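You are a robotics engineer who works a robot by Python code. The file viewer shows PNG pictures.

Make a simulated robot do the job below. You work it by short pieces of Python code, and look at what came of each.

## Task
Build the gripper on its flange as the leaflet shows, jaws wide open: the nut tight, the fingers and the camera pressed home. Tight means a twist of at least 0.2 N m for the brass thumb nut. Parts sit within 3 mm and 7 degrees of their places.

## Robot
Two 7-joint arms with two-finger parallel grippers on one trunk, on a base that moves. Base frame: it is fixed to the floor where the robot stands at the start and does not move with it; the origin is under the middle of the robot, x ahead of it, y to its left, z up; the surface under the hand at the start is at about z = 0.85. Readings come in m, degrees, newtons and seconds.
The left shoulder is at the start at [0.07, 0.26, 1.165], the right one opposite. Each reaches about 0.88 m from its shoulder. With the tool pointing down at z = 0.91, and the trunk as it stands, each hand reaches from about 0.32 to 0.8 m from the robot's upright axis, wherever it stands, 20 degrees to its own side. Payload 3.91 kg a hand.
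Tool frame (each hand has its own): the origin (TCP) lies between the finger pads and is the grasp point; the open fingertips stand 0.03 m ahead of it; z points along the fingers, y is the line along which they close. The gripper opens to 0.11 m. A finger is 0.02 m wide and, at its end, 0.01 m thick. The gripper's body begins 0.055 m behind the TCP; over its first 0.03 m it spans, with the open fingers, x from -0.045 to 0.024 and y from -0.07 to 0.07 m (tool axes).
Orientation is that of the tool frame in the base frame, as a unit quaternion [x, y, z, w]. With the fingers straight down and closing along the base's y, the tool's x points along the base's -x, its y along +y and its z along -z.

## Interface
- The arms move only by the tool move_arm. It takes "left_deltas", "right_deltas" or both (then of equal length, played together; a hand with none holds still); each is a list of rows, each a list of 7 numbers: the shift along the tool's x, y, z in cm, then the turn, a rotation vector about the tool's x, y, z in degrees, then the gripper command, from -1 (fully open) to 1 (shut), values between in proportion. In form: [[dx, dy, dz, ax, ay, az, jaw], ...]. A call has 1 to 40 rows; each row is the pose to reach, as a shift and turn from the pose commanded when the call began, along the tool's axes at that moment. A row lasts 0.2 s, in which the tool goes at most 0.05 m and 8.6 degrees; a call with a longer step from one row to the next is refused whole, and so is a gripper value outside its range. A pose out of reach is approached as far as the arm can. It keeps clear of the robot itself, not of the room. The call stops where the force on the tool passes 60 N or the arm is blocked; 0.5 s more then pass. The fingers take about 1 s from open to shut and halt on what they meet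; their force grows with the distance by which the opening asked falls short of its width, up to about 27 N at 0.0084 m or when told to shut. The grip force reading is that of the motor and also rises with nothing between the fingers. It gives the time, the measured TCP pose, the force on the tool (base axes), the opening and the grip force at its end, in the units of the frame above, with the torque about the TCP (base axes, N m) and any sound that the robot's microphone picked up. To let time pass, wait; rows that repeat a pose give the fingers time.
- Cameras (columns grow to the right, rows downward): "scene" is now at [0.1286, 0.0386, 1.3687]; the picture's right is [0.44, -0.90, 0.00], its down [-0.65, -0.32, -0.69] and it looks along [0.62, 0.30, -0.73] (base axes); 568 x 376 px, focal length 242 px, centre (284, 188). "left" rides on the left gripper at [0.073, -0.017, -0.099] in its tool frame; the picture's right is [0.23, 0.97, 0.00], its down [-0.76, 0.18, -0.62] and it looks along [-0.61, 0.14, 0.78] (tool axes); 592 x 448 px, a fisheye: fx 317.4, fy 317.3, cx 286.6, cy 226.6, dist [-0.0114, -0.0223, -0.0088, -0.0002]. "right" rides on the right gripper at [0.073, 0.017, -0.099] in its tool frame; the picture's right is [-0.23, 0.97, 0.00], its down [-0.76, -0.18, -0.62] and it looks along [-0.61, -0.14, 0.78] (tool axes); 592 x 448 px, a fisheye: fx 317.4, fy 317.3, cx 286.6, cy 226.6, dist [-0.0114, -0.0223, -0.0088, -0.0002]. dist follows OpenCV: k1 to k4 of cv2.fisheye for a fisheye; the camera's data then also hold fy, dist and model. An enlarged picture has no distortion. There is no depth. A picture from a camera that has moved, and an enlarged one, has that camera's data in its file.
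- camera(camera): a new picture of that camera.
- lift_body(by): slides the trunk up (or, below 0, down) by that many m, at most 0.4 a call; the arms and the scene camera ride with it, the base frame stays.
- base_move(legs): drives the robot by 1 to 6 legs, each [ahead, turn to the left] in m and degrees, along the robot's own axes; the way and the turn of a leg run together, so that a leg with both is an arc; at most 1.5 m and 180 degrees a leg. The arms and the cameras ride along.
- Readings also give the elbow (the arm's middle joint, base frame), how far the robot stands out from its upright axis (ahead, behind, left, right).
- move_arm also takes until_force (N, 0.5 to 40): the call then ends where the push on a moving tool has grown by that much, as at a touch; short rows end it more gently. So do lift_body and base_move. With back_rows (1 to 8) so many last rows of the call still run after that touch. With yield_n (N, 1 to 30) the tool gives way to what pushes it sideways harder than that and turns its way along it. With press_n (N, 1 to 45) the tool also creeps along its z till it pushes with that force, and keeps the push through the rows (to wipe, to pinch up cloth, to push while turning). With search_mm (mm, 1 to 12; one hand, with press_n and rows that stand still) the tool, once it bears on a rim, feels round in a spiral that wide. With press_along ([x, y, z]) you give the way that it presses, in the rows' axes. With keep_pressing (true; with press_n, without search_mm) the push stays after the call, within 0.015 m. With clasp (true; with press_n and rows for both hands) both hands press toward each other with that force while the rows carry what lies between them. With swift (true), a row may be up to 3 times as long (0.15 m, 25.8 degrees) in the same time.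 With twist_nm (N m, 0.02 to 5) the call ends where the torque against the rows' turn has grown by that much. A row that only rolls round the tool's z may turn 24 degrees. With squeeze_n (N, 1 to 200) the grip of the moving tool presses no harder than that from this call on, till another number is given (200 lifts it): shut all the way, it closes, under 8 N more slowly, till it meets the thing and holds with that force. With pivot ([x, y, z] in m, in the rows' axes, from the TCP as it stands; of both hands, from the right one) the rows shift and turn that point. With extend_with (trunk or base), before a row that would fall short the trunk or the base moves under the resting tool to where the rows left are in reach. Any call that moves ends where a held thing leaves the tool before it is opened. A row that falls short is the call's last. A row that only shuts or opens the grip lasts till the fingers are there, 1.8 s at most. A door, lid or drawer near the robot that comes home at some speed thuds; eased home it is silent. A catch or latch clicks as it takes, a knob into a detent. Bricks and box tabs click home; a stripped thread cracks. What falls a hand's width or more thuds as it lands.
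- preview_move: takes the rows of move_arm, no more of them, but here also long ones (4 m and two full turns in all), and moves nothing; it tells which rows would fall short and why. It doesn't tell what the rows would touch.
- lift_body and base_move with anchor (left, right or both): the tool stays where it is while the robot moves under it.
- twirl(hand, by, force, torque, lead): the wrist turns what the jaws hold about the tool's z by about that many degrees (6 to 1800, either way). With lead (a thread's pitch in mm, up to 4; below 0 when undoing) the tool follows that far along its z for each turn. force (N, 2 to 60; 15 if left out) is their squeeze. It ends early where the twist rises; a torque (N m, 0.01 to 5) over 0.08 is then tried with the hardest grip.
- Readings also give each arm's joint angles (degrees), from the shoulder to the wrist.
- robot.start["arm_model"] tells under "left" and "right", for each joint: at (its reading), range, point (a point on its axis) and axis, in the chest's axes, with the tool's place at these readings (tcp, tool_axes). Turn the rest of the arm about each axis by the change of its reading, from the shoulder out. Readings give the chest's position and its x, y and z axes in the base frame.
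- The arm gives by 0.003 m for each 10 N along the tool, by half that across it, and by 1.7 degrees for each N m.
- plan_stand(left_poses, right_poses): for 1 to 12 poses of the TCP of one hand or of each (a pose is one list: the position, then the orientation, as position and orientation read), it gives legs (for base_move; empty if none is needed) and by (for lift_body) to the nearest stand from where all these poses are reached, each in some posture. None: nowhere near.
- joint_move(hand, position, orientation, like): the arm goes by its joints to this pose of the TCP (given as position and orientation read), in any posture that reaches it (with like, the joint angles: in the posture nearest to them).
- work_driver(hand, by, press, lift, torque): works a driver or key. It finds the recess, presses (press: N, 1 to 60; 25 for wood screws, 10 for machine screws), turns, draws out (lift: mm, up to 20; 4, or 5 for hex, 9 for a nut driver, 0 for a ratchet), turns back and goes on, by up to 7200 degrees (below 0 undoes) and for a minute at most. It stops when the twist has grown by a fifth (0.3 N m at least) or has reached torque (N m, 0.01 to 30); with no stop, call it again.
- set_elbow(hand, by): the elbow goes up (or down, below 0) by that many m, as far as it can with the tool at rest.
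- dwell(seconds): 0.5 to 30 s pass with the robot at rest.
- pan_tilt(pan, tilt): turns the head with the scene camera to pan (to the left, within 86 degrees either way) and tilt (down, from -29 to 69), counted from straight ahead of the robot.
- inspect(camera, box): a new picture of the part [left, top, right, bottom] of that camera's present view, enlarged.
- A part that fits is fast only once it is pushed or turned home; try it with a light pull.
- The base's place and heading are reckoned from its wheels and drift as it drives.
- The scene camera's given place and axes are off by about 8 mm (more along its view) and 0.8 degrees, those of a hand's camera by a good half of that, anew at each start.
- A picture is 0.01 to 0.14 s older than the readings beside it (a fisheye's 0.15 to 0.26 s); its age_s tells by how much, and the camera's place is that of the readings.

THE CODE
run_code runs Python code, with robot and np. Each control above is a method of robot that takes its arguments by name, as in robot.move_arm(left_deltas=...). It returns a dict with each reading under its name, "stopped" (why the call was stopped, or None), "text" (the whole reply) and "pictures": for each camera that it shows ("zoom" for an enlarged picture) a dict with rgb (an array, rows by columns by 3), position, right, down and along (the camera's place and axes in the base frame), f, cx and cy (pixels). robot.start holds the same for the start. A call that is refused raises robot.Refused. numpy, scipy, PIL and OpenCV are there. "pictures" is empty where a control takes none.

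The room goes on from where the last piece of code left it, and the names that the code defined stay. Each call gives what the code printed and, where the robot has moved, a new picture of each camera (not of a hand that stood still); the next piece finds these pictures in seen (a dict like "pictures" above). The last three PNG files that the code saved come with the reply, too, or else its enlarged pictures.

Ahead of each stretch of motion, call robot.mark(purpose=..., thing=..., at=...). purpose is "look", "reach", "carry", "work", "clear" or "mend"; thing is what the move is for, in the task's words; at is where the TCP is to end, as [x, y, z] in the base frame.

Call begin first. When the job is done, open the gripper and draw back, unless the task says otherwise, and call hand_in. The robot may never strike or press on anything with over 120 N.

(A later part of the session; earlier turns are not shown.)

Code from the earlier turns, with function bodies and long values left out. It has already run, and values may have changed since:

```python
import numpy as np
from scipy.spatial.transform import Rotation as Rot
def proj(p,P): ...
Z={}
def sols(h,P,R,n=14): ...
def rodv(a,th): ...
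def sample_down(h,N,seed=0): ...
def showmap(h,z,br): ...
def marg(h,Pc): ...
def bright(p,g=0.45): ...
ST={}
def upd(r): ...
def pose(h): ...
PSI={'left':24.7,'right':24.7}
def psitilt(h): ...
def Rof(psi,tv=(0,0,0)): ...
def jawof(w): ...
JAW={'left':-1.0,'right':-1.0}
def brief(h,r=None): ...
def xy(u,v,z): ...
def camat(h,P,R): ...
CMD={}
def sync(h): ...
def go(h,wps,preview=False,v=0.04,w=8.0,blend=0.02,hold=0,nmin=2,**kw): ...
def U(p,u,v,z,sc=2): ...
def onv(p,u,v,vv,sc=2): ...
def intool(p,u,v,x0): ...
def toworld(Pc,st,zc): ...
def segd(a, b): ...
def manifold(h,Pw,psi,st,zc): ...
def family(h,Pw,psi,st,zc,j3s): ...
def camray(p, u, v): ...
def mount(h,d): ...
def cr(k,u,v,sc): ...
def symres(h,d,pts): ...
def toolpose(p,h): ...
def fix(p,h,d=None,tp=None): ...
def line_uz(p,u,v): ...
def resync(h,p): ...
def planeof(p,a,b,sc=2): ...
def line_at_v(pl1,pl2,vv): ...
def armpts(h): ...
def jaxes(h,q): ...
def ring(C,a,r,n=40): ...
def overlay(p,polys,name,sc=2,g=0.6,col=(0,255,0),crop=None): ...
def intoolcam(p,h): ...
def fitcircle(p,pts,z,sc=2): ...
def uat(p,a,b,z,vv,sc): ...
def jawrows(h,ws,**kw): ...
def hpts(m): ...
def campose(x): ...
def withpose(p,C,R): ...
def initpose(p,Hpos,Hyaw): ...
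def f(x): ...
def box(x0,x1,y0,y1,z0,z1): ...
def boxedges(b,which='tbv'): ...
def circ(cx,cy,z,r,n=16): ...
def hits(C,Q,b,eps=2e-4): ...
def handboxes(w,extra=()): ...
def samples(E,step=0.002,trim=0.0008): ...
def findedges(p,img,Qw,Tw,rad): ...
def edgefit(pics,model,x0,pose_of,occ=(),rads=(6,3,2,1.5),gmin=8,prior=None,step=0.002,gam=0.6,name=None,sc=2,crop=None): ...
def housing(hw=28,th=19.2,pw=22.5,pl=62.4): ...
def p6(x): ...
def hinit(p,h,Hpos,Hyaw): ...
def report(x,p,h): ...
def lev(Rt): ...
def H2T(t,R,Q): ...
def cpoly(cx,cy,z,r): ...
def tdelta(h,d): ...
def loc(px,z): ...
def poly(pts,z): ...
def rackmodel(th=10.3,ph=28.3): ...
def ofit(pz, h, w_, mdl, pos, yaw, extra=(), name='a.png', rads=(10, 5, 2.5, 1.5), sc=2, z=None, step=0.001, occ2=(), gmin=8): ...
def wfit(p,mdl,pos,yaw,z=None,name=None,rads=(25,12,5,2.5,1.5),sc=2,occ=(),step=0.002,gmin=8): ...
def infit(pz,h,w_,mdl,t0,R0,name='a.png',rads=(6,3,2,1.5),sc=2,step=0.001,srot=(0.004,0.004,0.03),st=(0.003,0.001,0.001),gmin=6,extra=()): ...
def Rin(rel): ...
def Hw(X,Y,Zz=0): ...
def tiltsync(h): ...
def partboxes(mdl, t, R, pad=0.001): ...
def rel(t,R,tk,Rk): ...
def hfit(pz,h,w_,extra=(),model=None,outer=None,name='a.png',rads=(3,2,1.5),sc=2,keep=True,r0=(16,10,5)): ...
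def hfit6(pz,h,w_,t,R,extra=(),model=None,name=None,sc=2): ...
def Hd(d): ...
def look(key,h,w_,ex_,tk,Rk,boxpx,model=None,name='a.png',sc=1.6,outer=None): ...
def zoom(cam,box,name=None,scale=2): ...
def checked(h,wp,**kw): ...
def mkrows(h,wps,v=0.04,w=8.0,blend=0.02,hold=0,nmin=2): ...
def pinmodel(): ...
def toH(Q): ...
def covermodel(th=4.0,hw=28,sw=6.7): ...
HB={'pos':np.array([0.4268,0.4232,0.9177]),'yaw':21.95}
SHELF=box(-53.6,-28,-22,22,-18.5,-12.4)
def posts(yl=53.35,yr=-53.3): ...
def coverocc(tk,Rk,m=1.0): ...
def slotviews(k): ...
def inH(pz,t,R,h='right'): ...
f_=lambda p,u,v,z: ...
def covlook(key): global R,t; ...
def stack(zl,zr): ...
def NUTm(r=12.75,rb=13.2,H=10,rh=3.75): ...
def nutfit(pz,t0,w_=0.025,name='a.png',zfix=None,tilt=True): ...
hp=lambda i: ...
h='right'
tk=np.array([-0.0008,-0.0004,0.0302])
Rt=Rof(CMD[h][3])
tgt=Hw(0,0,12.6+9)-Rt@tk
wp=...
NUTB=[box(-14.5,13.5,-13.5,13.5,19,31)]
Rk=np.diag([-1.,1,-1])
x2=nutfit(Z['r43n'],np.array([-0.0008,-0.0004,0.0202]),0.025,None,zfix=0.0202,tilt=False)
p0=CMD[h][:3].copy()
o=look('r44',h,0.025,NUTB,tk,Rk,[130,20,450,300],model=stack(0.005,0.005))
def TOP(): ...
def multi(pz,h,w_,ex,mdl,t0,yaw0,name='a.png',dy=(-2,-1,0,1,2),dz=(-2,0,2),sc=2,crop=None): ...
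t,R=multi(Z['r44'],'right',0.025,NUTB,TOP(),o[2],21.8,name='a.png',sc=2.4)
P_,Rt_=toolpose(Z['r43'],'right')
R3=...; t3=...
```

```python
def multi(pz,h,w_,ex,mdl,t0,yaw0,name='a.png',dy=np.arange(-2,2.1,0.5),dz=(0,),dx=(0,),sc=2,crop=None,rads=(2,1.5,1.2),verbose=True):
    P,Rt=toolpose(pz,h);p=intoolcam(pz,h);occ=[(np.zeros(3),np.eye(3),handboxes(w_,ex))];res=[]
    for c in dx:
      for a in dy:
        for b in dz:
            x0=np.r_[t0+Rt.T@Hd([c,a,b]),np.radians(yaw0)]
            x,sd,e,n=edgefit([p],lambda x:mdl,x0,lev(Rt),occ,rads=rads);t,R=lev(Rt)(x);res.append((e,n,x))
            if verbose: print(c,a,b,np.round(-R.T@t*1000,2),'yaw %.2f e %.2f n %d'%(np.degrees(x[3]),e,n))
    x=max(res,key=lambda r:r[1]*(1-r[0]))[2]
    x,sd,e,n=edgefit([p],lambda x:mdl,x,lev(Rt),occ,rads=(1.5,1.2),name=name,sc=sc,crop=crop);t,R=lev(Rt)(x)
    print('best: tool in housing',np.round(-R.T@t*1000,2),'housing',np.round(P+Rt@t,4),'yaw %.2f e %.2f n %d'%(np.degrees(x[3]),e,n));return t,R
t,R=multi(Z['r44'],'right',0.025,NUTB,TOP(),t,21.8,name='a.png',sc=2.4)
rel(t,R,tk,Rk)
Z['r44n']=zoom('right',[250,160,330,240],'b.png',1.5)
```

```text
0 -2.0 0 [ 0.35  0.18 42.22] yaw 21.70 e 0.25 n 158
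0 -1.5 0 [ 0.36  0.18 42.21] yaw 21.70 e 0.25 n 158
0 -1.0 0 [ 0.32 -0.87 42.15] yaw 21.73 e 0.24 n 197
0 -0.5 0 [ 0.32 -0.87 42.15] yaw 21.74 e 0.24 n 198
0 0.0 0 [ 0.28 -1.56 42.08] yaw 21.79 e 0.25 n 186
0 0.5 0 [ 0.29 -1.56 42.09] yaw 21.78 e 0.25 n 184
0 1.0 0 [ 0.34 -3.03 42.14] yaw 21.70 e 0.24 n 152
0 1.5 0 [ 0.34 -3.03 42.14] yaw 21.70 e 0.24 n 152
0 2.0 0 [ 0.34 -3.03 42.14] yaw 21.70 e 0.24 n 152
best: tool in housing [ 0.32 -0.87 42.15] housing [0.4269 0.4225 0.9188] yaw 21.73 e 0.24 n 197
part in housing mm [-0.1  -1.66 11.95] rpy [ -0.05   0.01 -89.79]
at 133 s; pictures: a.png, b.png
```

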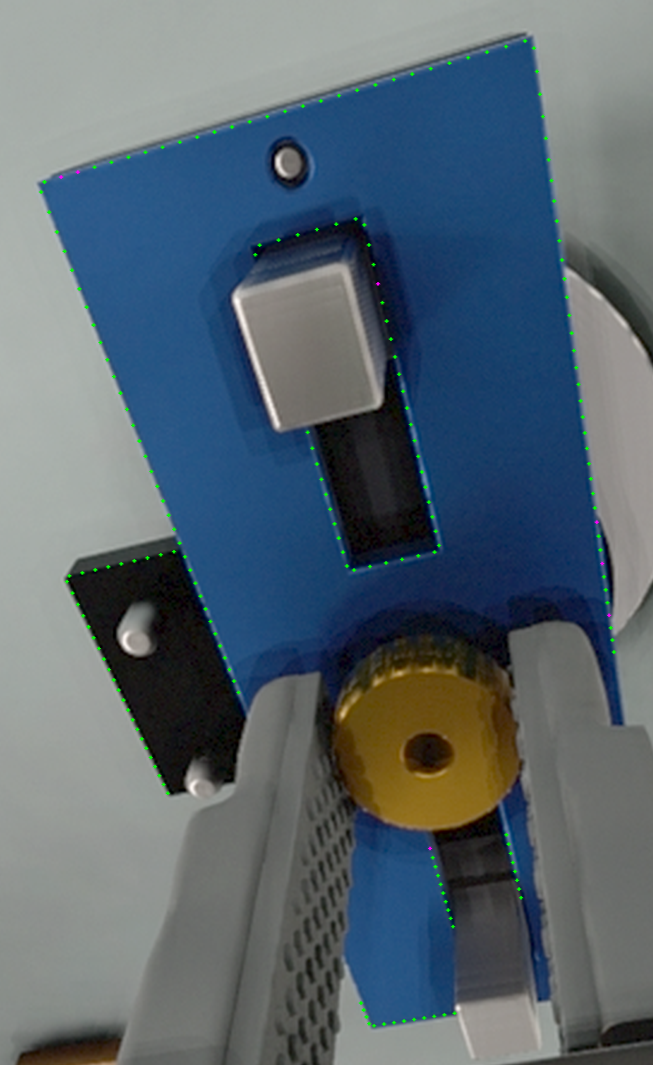

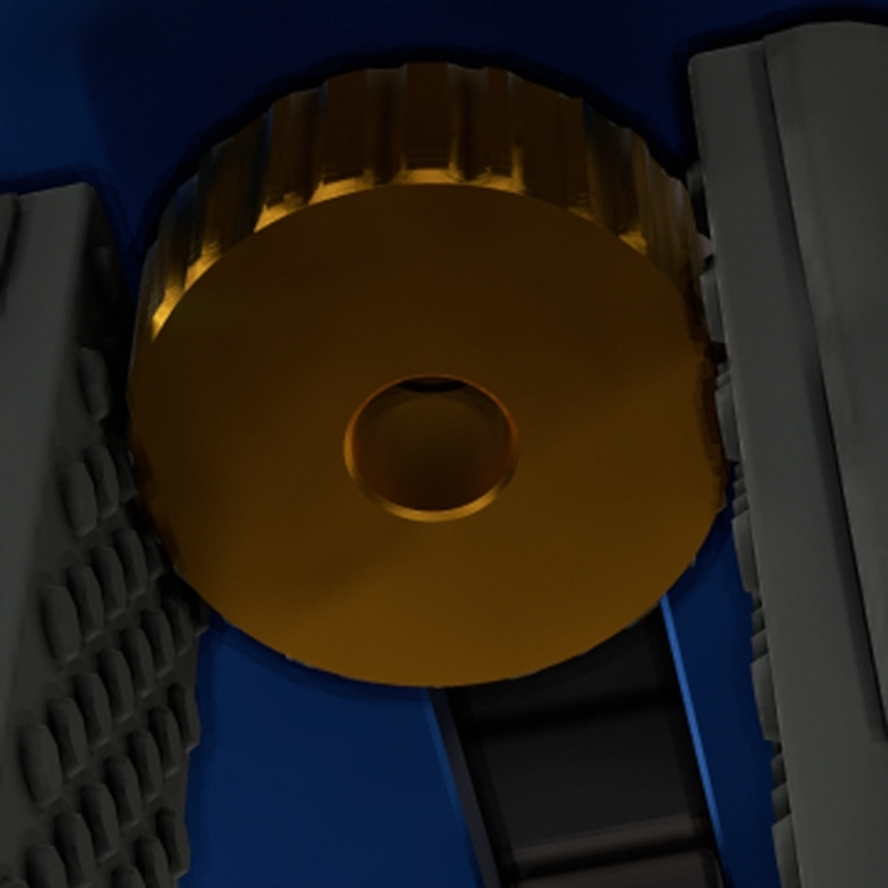

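```python
CMD[h][4:7]=0
robot.mark(purpose='carry',thing='brass thumb nut',at=(CMD[h][:3]+Hd([0.1,1.7,-1])).tolist())
dl=Rof(CMD[h][3]).T@Hd([0.1,2.0,0])*100
rows=[[dl[0]*k,dl[1]*k,0,0,0,0,1] for k in (0.35,0.7,1,1,1)]
r=upd(robot.move_arm(right_deltas=rows,press_n=3));sync(h);CMD[h][4:7]=0;brief(h,r)
Z['r45']=zoom('right',[130,20,450,300])
t,R=multi(Z['r45'],'right',0.025,NUTB,TOP(),t+np.array([-0.0015,0,0]),21.75,name='a.png',sc=2.4,dz=(0,1),verbose=False)
rel(t,R,tk,Rk)
Z['r45n']=zoom('right',[225,130,375,243])
x2=nutfit(Z['r45n'],np.array([-0.0008,-0.0004,0.0202]),0.025,'b.png',zfix=0.0202,tilt=True)
```

```text
right p [0.4268 0.4228 0.9612] psi -68.08 tilt [-0.25  0.03] F [2.8, -4.0, 1.8] T [-0.05, -0.08, 0.01] w 0.0249 gf 16.5 q [79, -4, -114, 90, -67, -11, -82] t 133.8
   > right joints allow a turn about the tool's z of: [260.0, -100.0]
best: tool in housing [ 0.33 -0.78 42.11] housing [0.4261 0.422  0.9194] yaw 21.64 e 0.24 n 198
part in housing mm [-0.11 -1.67 11.91] rpy [ -0.08  -0.15 -89.77]
nut top in tool [-0.74 -0.45 20.2 ] tilt [ 0.39 -0.57] r [12.97  3.67] sd [0.02 0.02 0.01 3.51 5.3  0.04 0.04] e 0.14 n 96
at 134 s; pictures: scene, a.png, b.png
```

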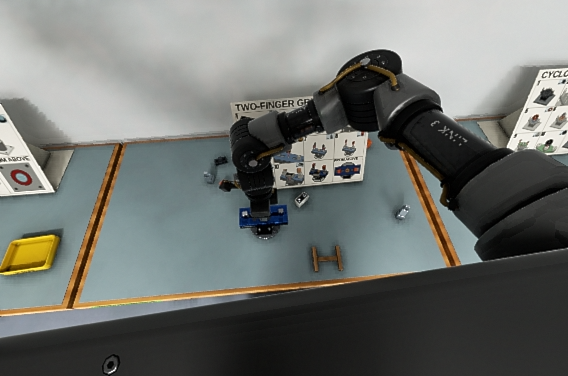

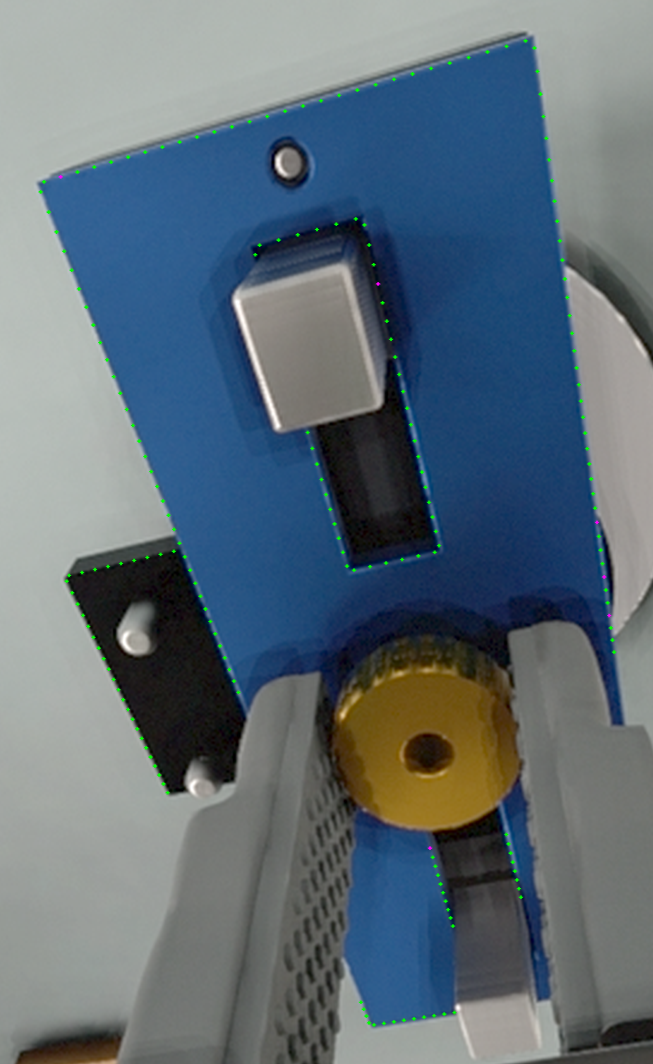

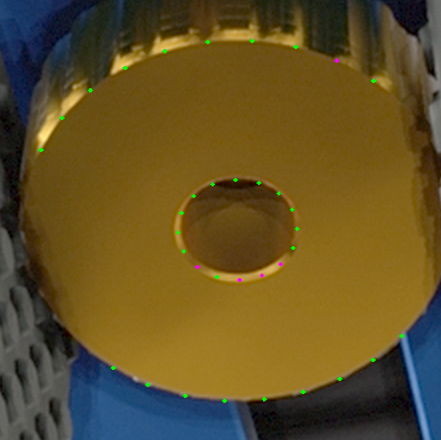

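```python
robot.mark(purpose='mend',thing='brass thumb nut',at=(CMD[h][:3]+[0,0,0.002]).tolist())
go(h,[dict(dp=[0,0,0.0025],v=0.0015)],hold=1)
Z['r46']=zoom('right',[130,20,450,300])
t,R=multi(Z['r46'],'right',0.025,NUTB,TOP(),t+np.array([-0.001,0,0.002]),21.75,name='a.png',sc=2.4,dz=(-1,0,1),verbose=False)
rel(t,R,tk,Rk)
```

```text
cmd [  0.4268   0.4228   0.9637 -68.079    0.       0.       0.    ] read-cmd mm [-1.5  0.1 -0.2]
right p [0.4253 0.4229 0.9635] psi -68.08 tilt [-0.25  0.03] F [2.3, -3.3, -1.0] T [-0.1, -0.09, 0.0] w 0.0249 gf 16.6 q [79, -4, -114, 90, -67, -11, -82] t 135.1
   > right joints allow a turn about the tool's z of: [260.0, -100.0]
best: tool in housing [ 0.18 -0.37 43.42] housing [0.4256 0.4233 0.918 ] yaw 21.65 e 0.24 n 199
part in housing mm [-0.27 -1.24 13.22] rpy [ -0.09  -0.13 -89.76]
at 135 s; pictures: scene, a.png
```

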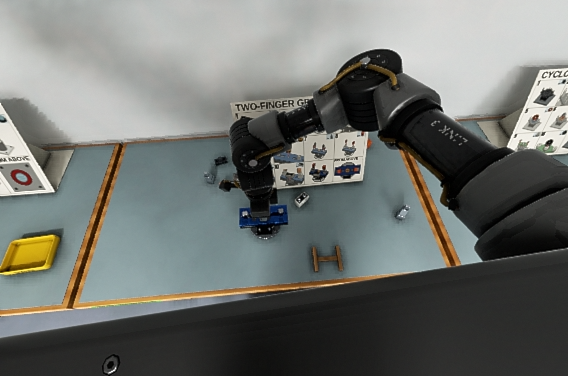

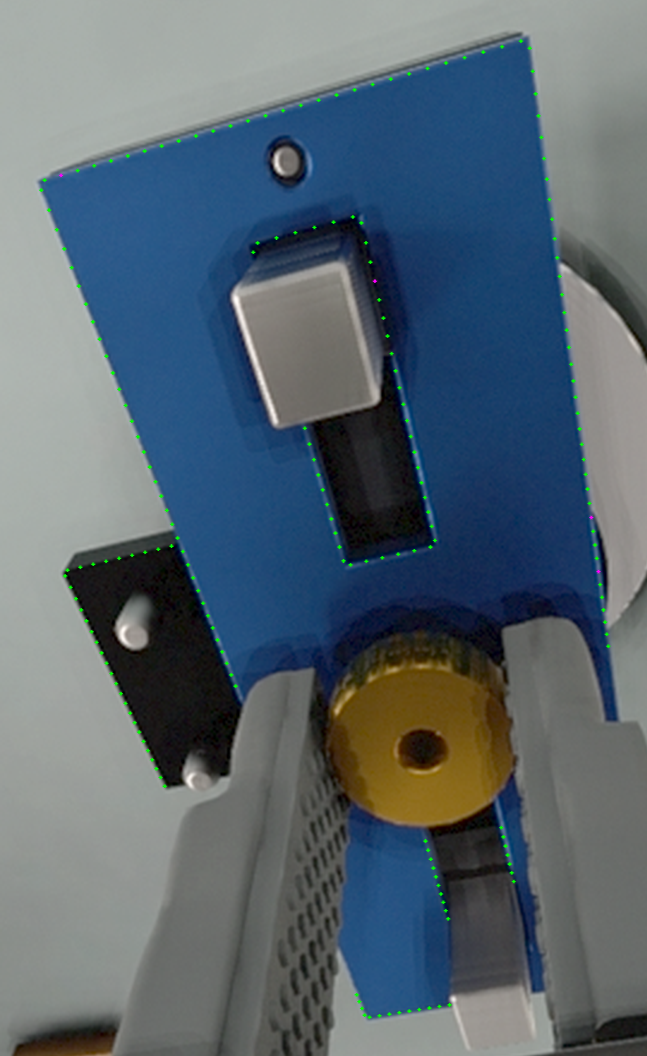

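```python
tk=np.array([0.00115,0,0.031])
robot.mark(purpose='work',thing='brass thumb nut',at=(CMD[h][:3]+[0,0,-0.003]).tolist())
dl=Rof(CMD[h][3]).T@Hd([0,-1.7,0])*100
rows=[[dl[0]*0.6,dl[1]*0.6,0.12,0,0,0,1],[dl[0],dl[1],0.22,0,0,0,1]]+[[dl[0],dl[1],0.22,0,0,a,1] for a in (6,18,36,56,76,96,116,136,156,172,180,180)]
print(robot.preview_move(right_deltas=rows)['text'])
r=upd(robot.move_arm(right_deltas=rows,press_n=4,pivot=[0.00115,0,0],twist_nm=0.15))
PSI[h]=-248;sync(h);CMD[h][4:7]=0;brief(h,r)
```

```text
every row is in reach
right p [0.4265 0.423  0.9609] psi -247.73 tilt [-0.19 -0.29] F [2.0, -1.4, 4.1] T [-0.01, -0.01, 0.05] w 0.0249 gf 16.3 q [67, -2, -94, 85, -85, -23, 90] t 138.1
   > right joints allow a turn about the tool's z of: [80.0, -280.0]
at 138 s; pictures: scene, right
```

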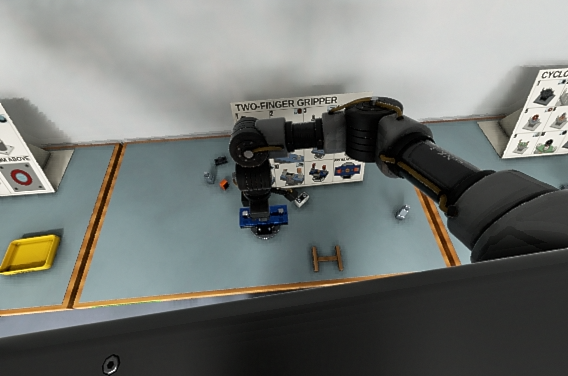

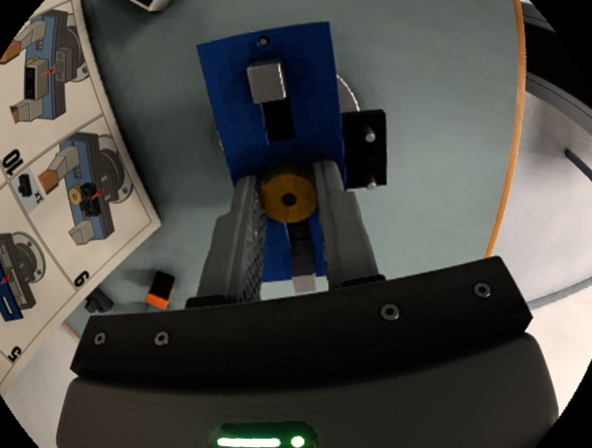

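```python
Z['r47']=zoom('right',[130,10,450,300])
P_,Rt_=toolpose(Z['r47'],'right')
t,R=multi(Z['r47'],'right',0.025,NUTB,TOP(),np.array([0.00115,0,0.0415]),21.75,name='a.png',sc=2.4,dz=(-1,0,1),dx=(-1,0,1),dy=(-1.5,-0.75,0,0.75,1.5),verbose=False)
rel(t,R,tk,Rk)
Z['r47n']=zoom('right',[225,130,375,243])
x2=nutfit(Z['r47n'],np.array([0.00115,0,0.0171]),0.025,'b.png',zfix=0.0171,tilt=True)
Z['l47']=zoom('left',[35,40,95,90],'c.png',1.5)
```

```text
best: tool in housing [-0.15  1.56 41.27] housing [0.426  0.422  0.9193] yaw 17.87 e 0.33 n 215
part in housing mm [ 0.01  0.2  10.28] rpy [-0.1   0.41 94.27]
nut top in tool [ 1.14 -0.01 17.1 ] tilt [-0.01 -0.54] r [12.71  3.64] sd [0.02 0.02 0.01 3.52 6.02 0.04 0.03] e 0.22 n 108
at 138 s; pictures: a.png, b.png, c.png
```

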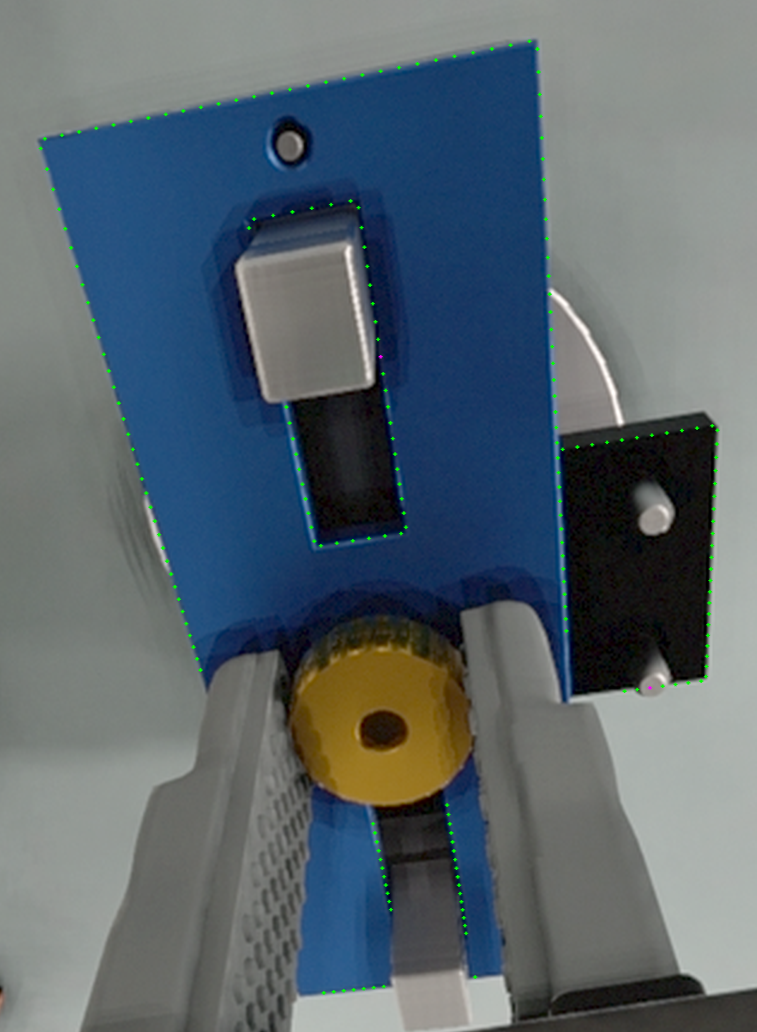

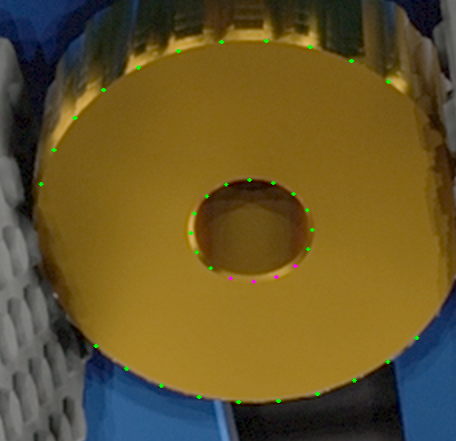

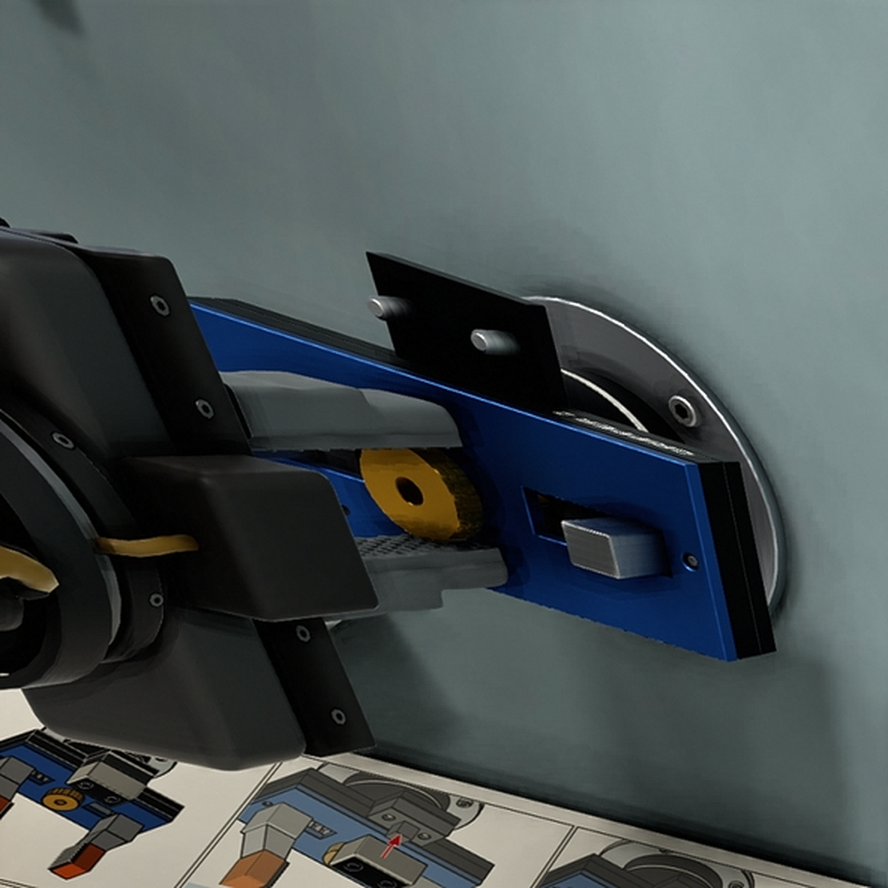

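```python
Z['s47']=zoom('scene',[228,195,300,243],'a.png',2)
pos,yaw=wfit(Z['s47'],TOP(),HB['pos']+[0.002,0,0],21.9,z=0.9177,name='b.png',rads=(20,10,5,2.5,1.5))
for k in ('s36','s38','s39','s40'):
    print(k,Z[k]['f'],Z[k]['rgb'].shape,proj(Z[k],HB['pos']))
print(Z['r47']['age_s'],Z['s47']['age_s'])
```

```text
base [0.4269 0.4226 0.9177] yaw 22.38 sd [0.03 0.04 0.01 0.53] e 0.28 n 280
s36 1656.5 (376, 568, 3) [267.1881 208.8664]
s38 1656.5 (376, 568, 3) [267.847  208.4781]
s39 2293.8 (376, 568, 3) [261.2764  79.1378]
s40 1619.2 (376, 568, 3) [224.7458 171.1147]
0.202 0.026
at 138 s; pictures: a.png, b.png
```

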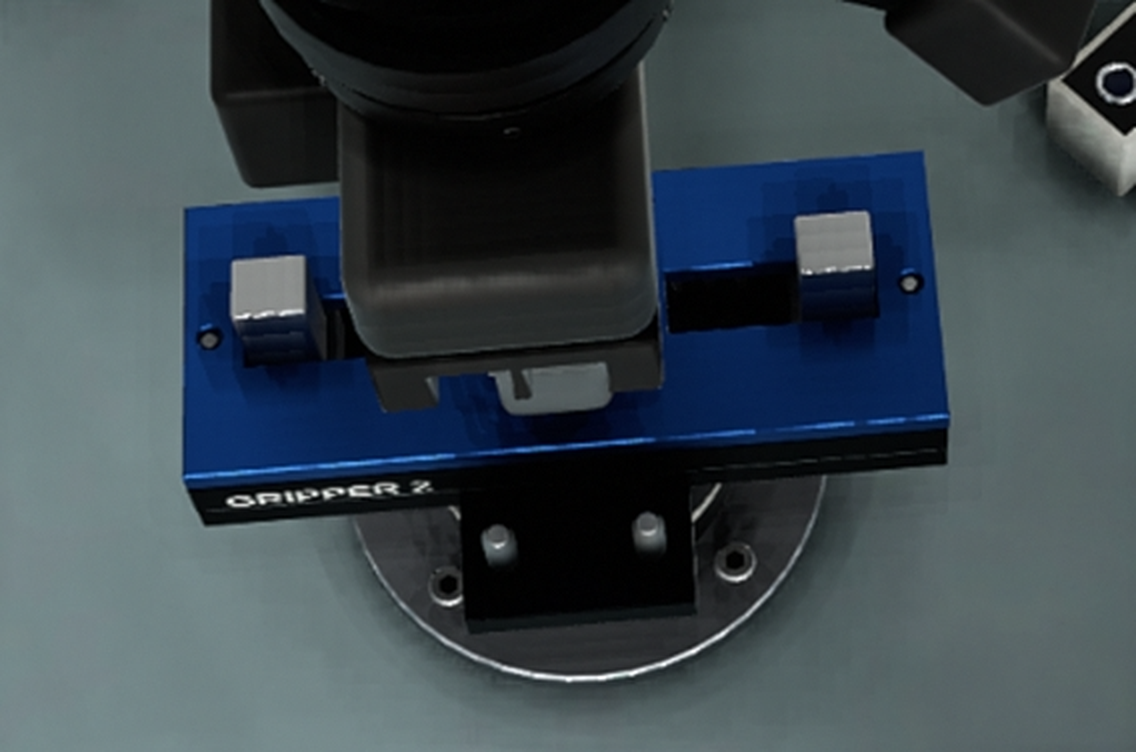

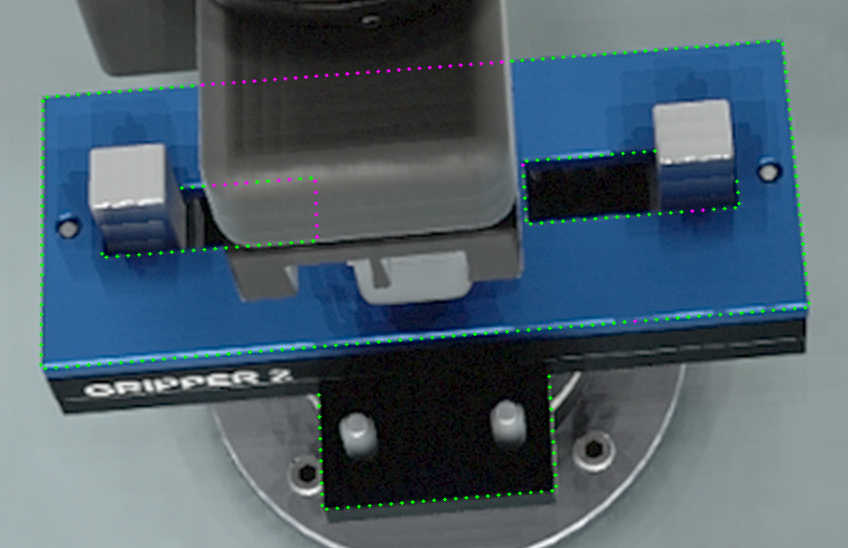

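```python
j=jawof(0.036)
rows=[[0,0,-0.1,0,0,0,j],[0.06,0,-0.2,0,0,0,j],[0.115,0,-0.33,0,0,0,j]]+[[0.115,0,-0.33,0,0,-a,j] for a in (12,35,58,81,104,127,150,170,180,180)]
r=upd(robot.move_arm(right_deltas=rows));JAW[h]=j;PSI[h]=-68;sync(h);CMD[h][4:7]=0;brief(h,r)
Z['r48']=zoom('right',[130,20,450,300])
NUTB=[box(-14.5,14.5,-14.5,14.5,17,33)]
t,R=multi(Z['r48'],'right',0.036,NUTB,TOP(),np.array([0,0,0.0435]),21.75,name='a.png',sc=2.4,dz=(-1,0,1),dx=(-1,0,1),dy=(-1.5,-0.75,0,0.75,1.5),verbose=False)
Z['r48n']=zoom('right',[225,130,375,243],'c.png',1.5)
def nutin(pz,t,R,w_,z0,name='b.png'):
    p=inH(pz,t,R,'right');occ=[(-R.T@t,R.T,handboxes(w_))]
    po=lambda x:(x[:3],Rot.from_rotvec([x[3],x[4],0]).as_matrix())
    x,sd,e,n=edgefit([p],lambda x:(circ(0,0,0,12.7,32),[box(-9,9,-9,9,-10,-0.5)]),np.r_[0,0,z0/1000,0,0],po,occ,rads=(12,6,3,2,1.5),name=name,sc=2,prior=lambda x:x[3:5]/0.05,step=0.0005,gmin=4)
    print('nut top in housing',np.round(x[:3]*1000,2),'tilt',np.round(np.degrees(x[3:5]),2),'e %.2f n %d'%(e,n));return x
nutin(Z['r48n'],t,R,0.036,24)
```

```text
right p [0.425  0.4246 0.9637] psi -68.08 tilt [-0.19 -0.28] F [-0.1, 0.4, 0.3] T [-0.01, -0.03, 0.02] w 0.036 gf 0.0 q [85, -8, -123, 91, -58, -6, -78] t 141.7
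   > right joints allow a turn about the tool's z of: [260.0, -100.0]
best: tool in housing [-0.74  1.18 44.2 ] housing [0.4267 0.4245 0.918 ] yaw 21.75 e 0.32 n 212
nut top in housing [ 0.27  0.55 24.89] tilt [0.04 0.07] e 0.23 n 128
at 142 s; pictures: scene, right, a.png, c.png, b.png
```

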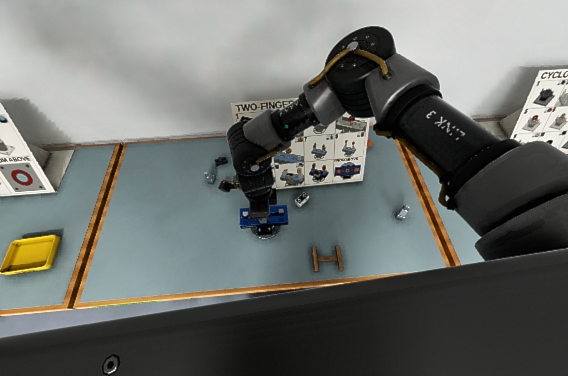

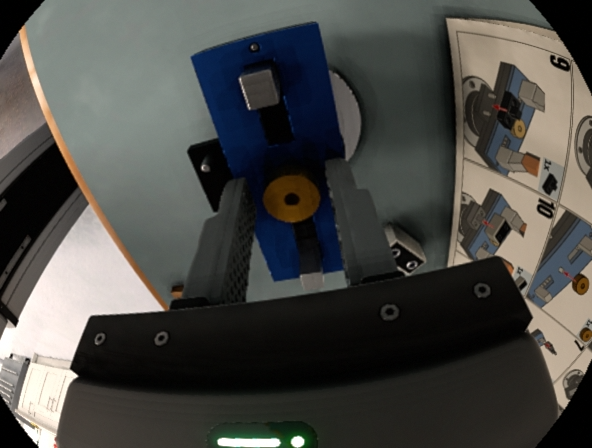

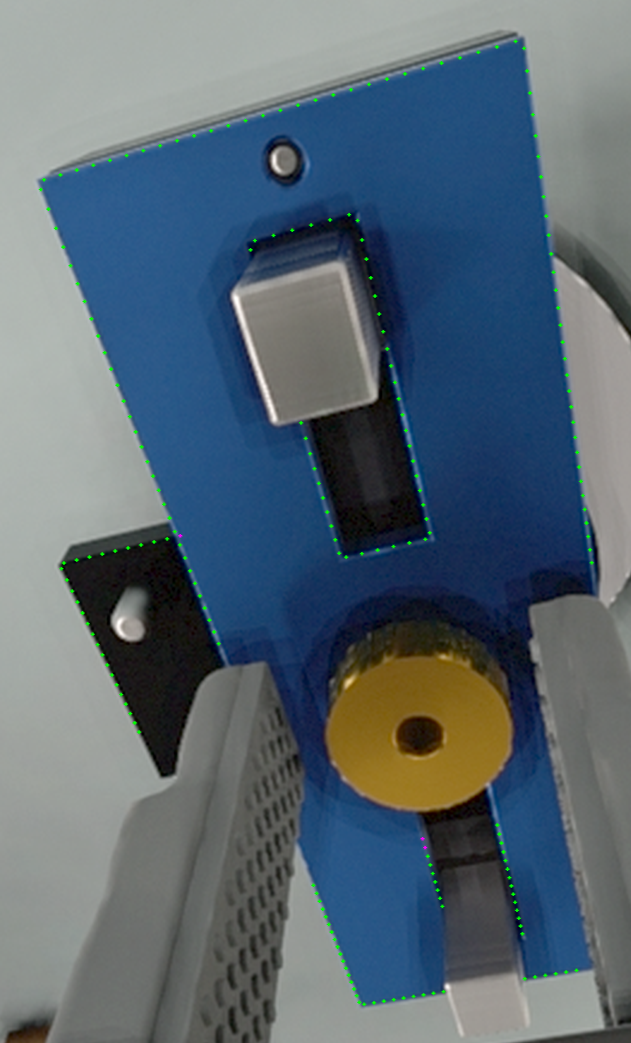

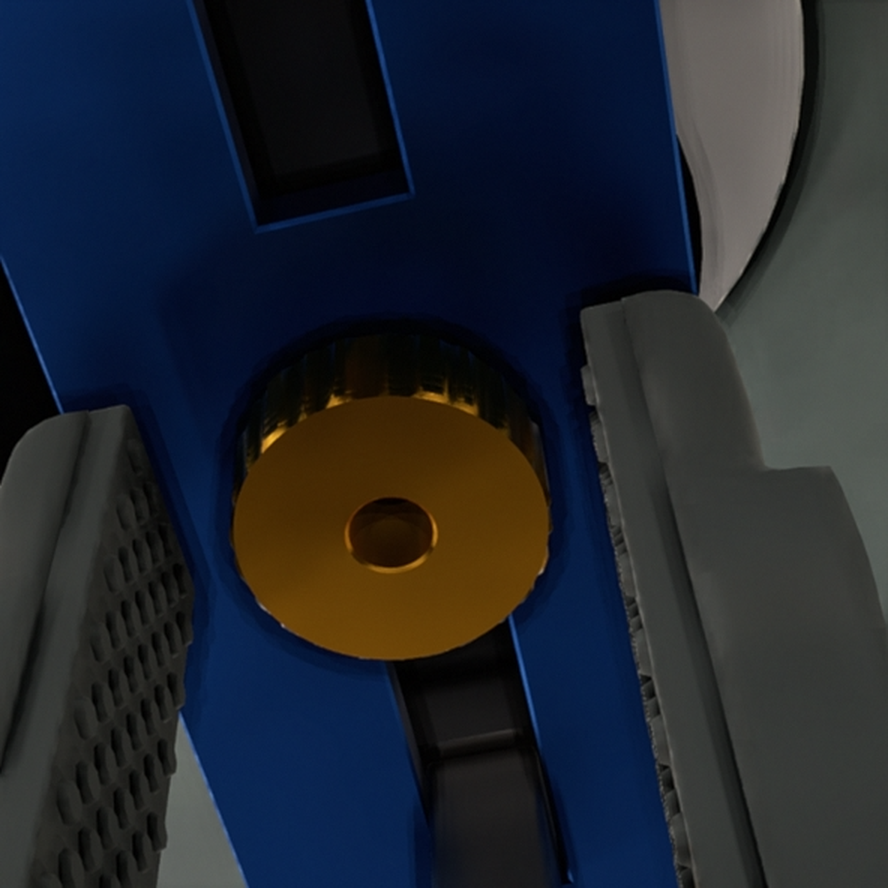

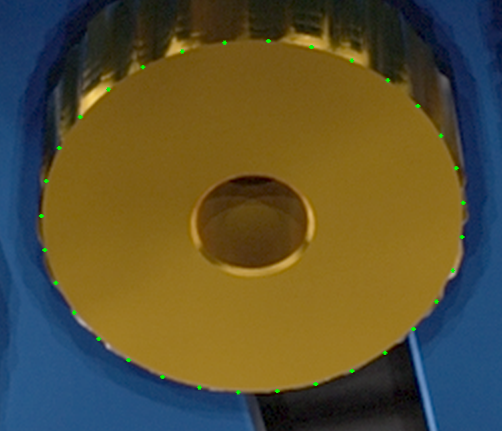

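```python
robot.mark(purpose='work',thing='brass thumb nut',at=Hw(0,0,39).tolist())
dl=Rof(CMD[h][3]).T@Hd([0.6,-0.9,0])*100
r=upd(robot.move_arm(right_deltas=[[dl[0],dl[1],0,0,0,0,jawof(0.033)]]))
r=upd(robot.twirl(hand='right',by=720,force=12,torque=0.32,lead=1.0));print(r['text'])
PSI[h]=-158;sync(h);brief(h)
def lookn(key,z0,zt):
    w_=ST['right_gripper_width']
    Z[key]=zoom('right',[130,20,450,300]);Z[key+'n']=zoom('right',[225,130,375,243],'c.png',1.5)
    P,Rt=toolpose(Z[key],'right')
    t,R=multi(Z[key],'right',w_,NUTB,TOP(),np.array([0,0,zt/1000]),21.75,name='a.png',sc=2.0,dz=(-2,0,2),dx=(-1,0,1),dy=(-1.5,-0.75,0,0.75,1.5),verbose=False)
    nutin(Z[key+'n'],t,R,w_,z0);return t,R
t,R=lookn('r49',22,42.2)
```

```text
clock: 181.5
left_position: [0.1578, 0.8567, 1.4153]
left_orientation: [-0.22, 0.975, -0.001, -0.001]
left_contact_force: [-0.1, -0.2, 0.7]
left_mean force: [-0.07, -0.01, 0.04]
left_ft_torque: [-0.02, -0.02, 0.02]
left_gripper_width: 0.11
left_finger_force: 0.0
left_joint angles: [-1.6, 138.3, 3.6, 108.9, -70.9, 45.3, 119.3]
left_elbow: [-0.0678, 0.7398, 1.6891]
right_position: [0.4267, 0.4225, 0.9607]
right_orientation: [0.825, -0.565, -0.002, 0.003]
right_contact_force: [0.5, -0.1, -1.0]
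right_mean force: [-0.11, -0.21, 0.23]
right_ft_torque: [0.01, 0.01, -0.01]
right_gripper_width: 0.0402
right_finger_force: 0.0
right_joint angles: [67.0, -1.2, -95.0, 85.3, -83.6, -22.2, 90.5]
right_elbow: [0.524, 0.2112, 1.2572]
trunk travel left (down, up): [-0.918, 0.022]
robot x, y, heading: [0.0535, 0.2363, 25.5]
stands out: [0.507, 0.284, 0.589, 0.323]
chest position: [0.052, 0.2342, 1.4088]
chest axes: [[0.9025, 0.4308, -0.0001], [-0.4308, 0.9025, -0.0002], [0.0, 0.0003, 1.0]]
head pan, tilt: [-8.0, 60.0]
fingers rolled: 720.0
strokes: 5
right p [0.4267 0.4225 0.9607] psi -248.81 tilt [-0.15  0.38] F [0.5, -0.1, -1.0] T [0.01, 0.01, -0.01] w 0.0402 gf 0.0 q [67, -1, -95, 85, -84, -22, 90] t 181.5
best: tool in housing [ 0.14  0.02 41.24] housing [0.4264 0.4223 0.9188] yaw 21.72 e 0.29 n 217
nut top in housing [-0.16  0.04 22.55] tilt [ 0.12 -0.28] e 0.21 n 124
at 182 s; pictures: scene, right, c.png, a.png, b.png
```

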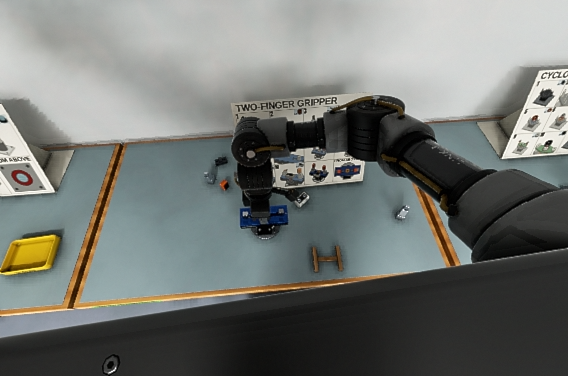

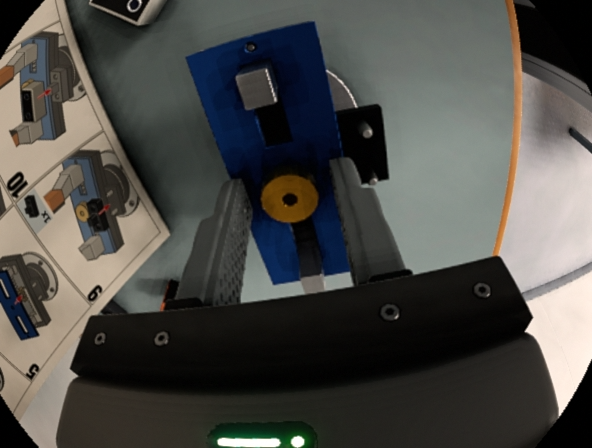

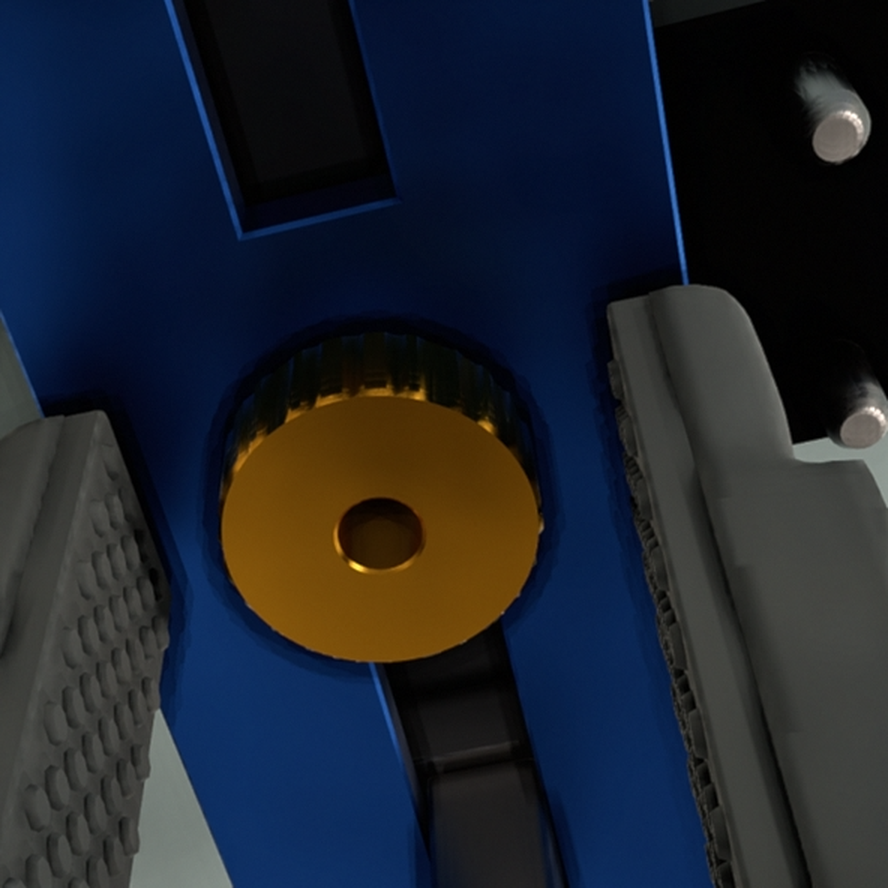

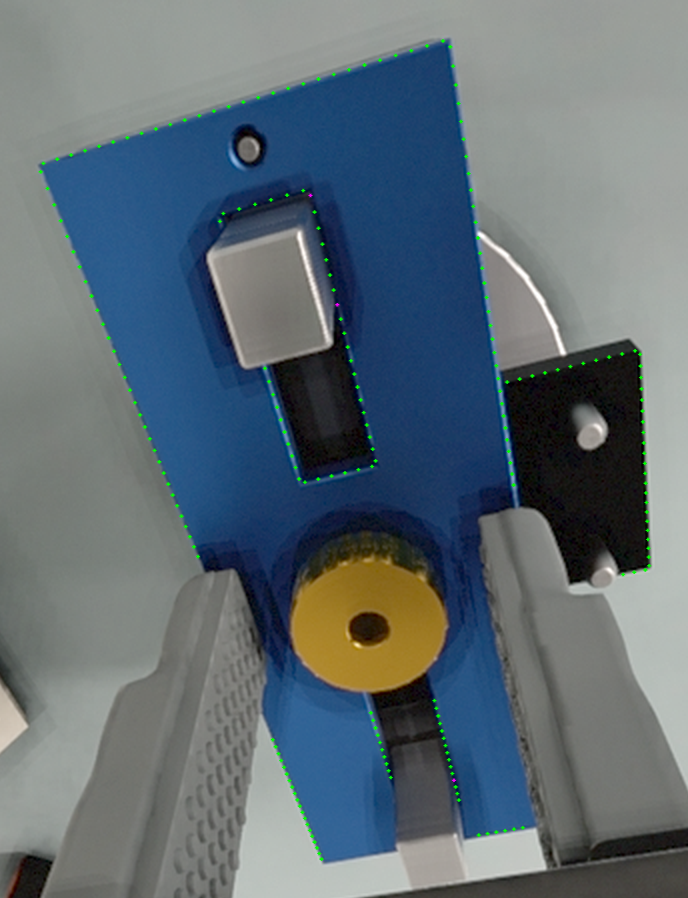

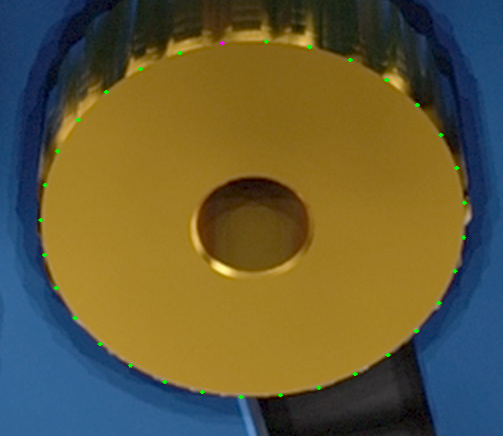

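```python
r=upd(robot.twirl(hand='right',by=1800,force=12,torque=0.32,lead=0.8))
print('\n'.join(r['text'].split('\n')[-6:]), r['stopped'])
PSI[h]=-158;sync(h);brief(h)
t,R=lookn('r50',19,41.24-(0.9607-ST['right_position'][2])*1000)
```

```text
chest position: [0.052, 0.2343, 1.4088]
chest axes: [[0.9025, 0.4308, -0.0002], [-0.4308, 0.9025, -0.0002], [0.0, 0.0003, 1.0]]
head pan, tilt: [-8.0, 60.0]
fingers rolled: 1049.0
strokes: 9
stopped: it turns too hard, or the strokes slip, at about 0.24 N m it turns too hard, or the strokes slip, at about 0.24 N m
right p [0.4251 0.4251 0.9596] psi -273.32 tilt [ 0.24 -0.09] F [0.1, -0.4, -0.2] T [-0.02, 0.04, -0.02] w 0.0394 gf 0.0 q [66, -1, -94, 85, -85, -24, 115] t 266.1
best: tool in housing [-0.06  1.34 40.17] housing [0.4265 0.4213 0.9176] yaw 21.64 e 0.20 n 189
nut top in housing [-0.73  0.06 20.61] tilt [ 0.07 -0.3 ] e 0.14 n 120
at 266 s; pictures: scene, right, c.png, a.png, b.png
```

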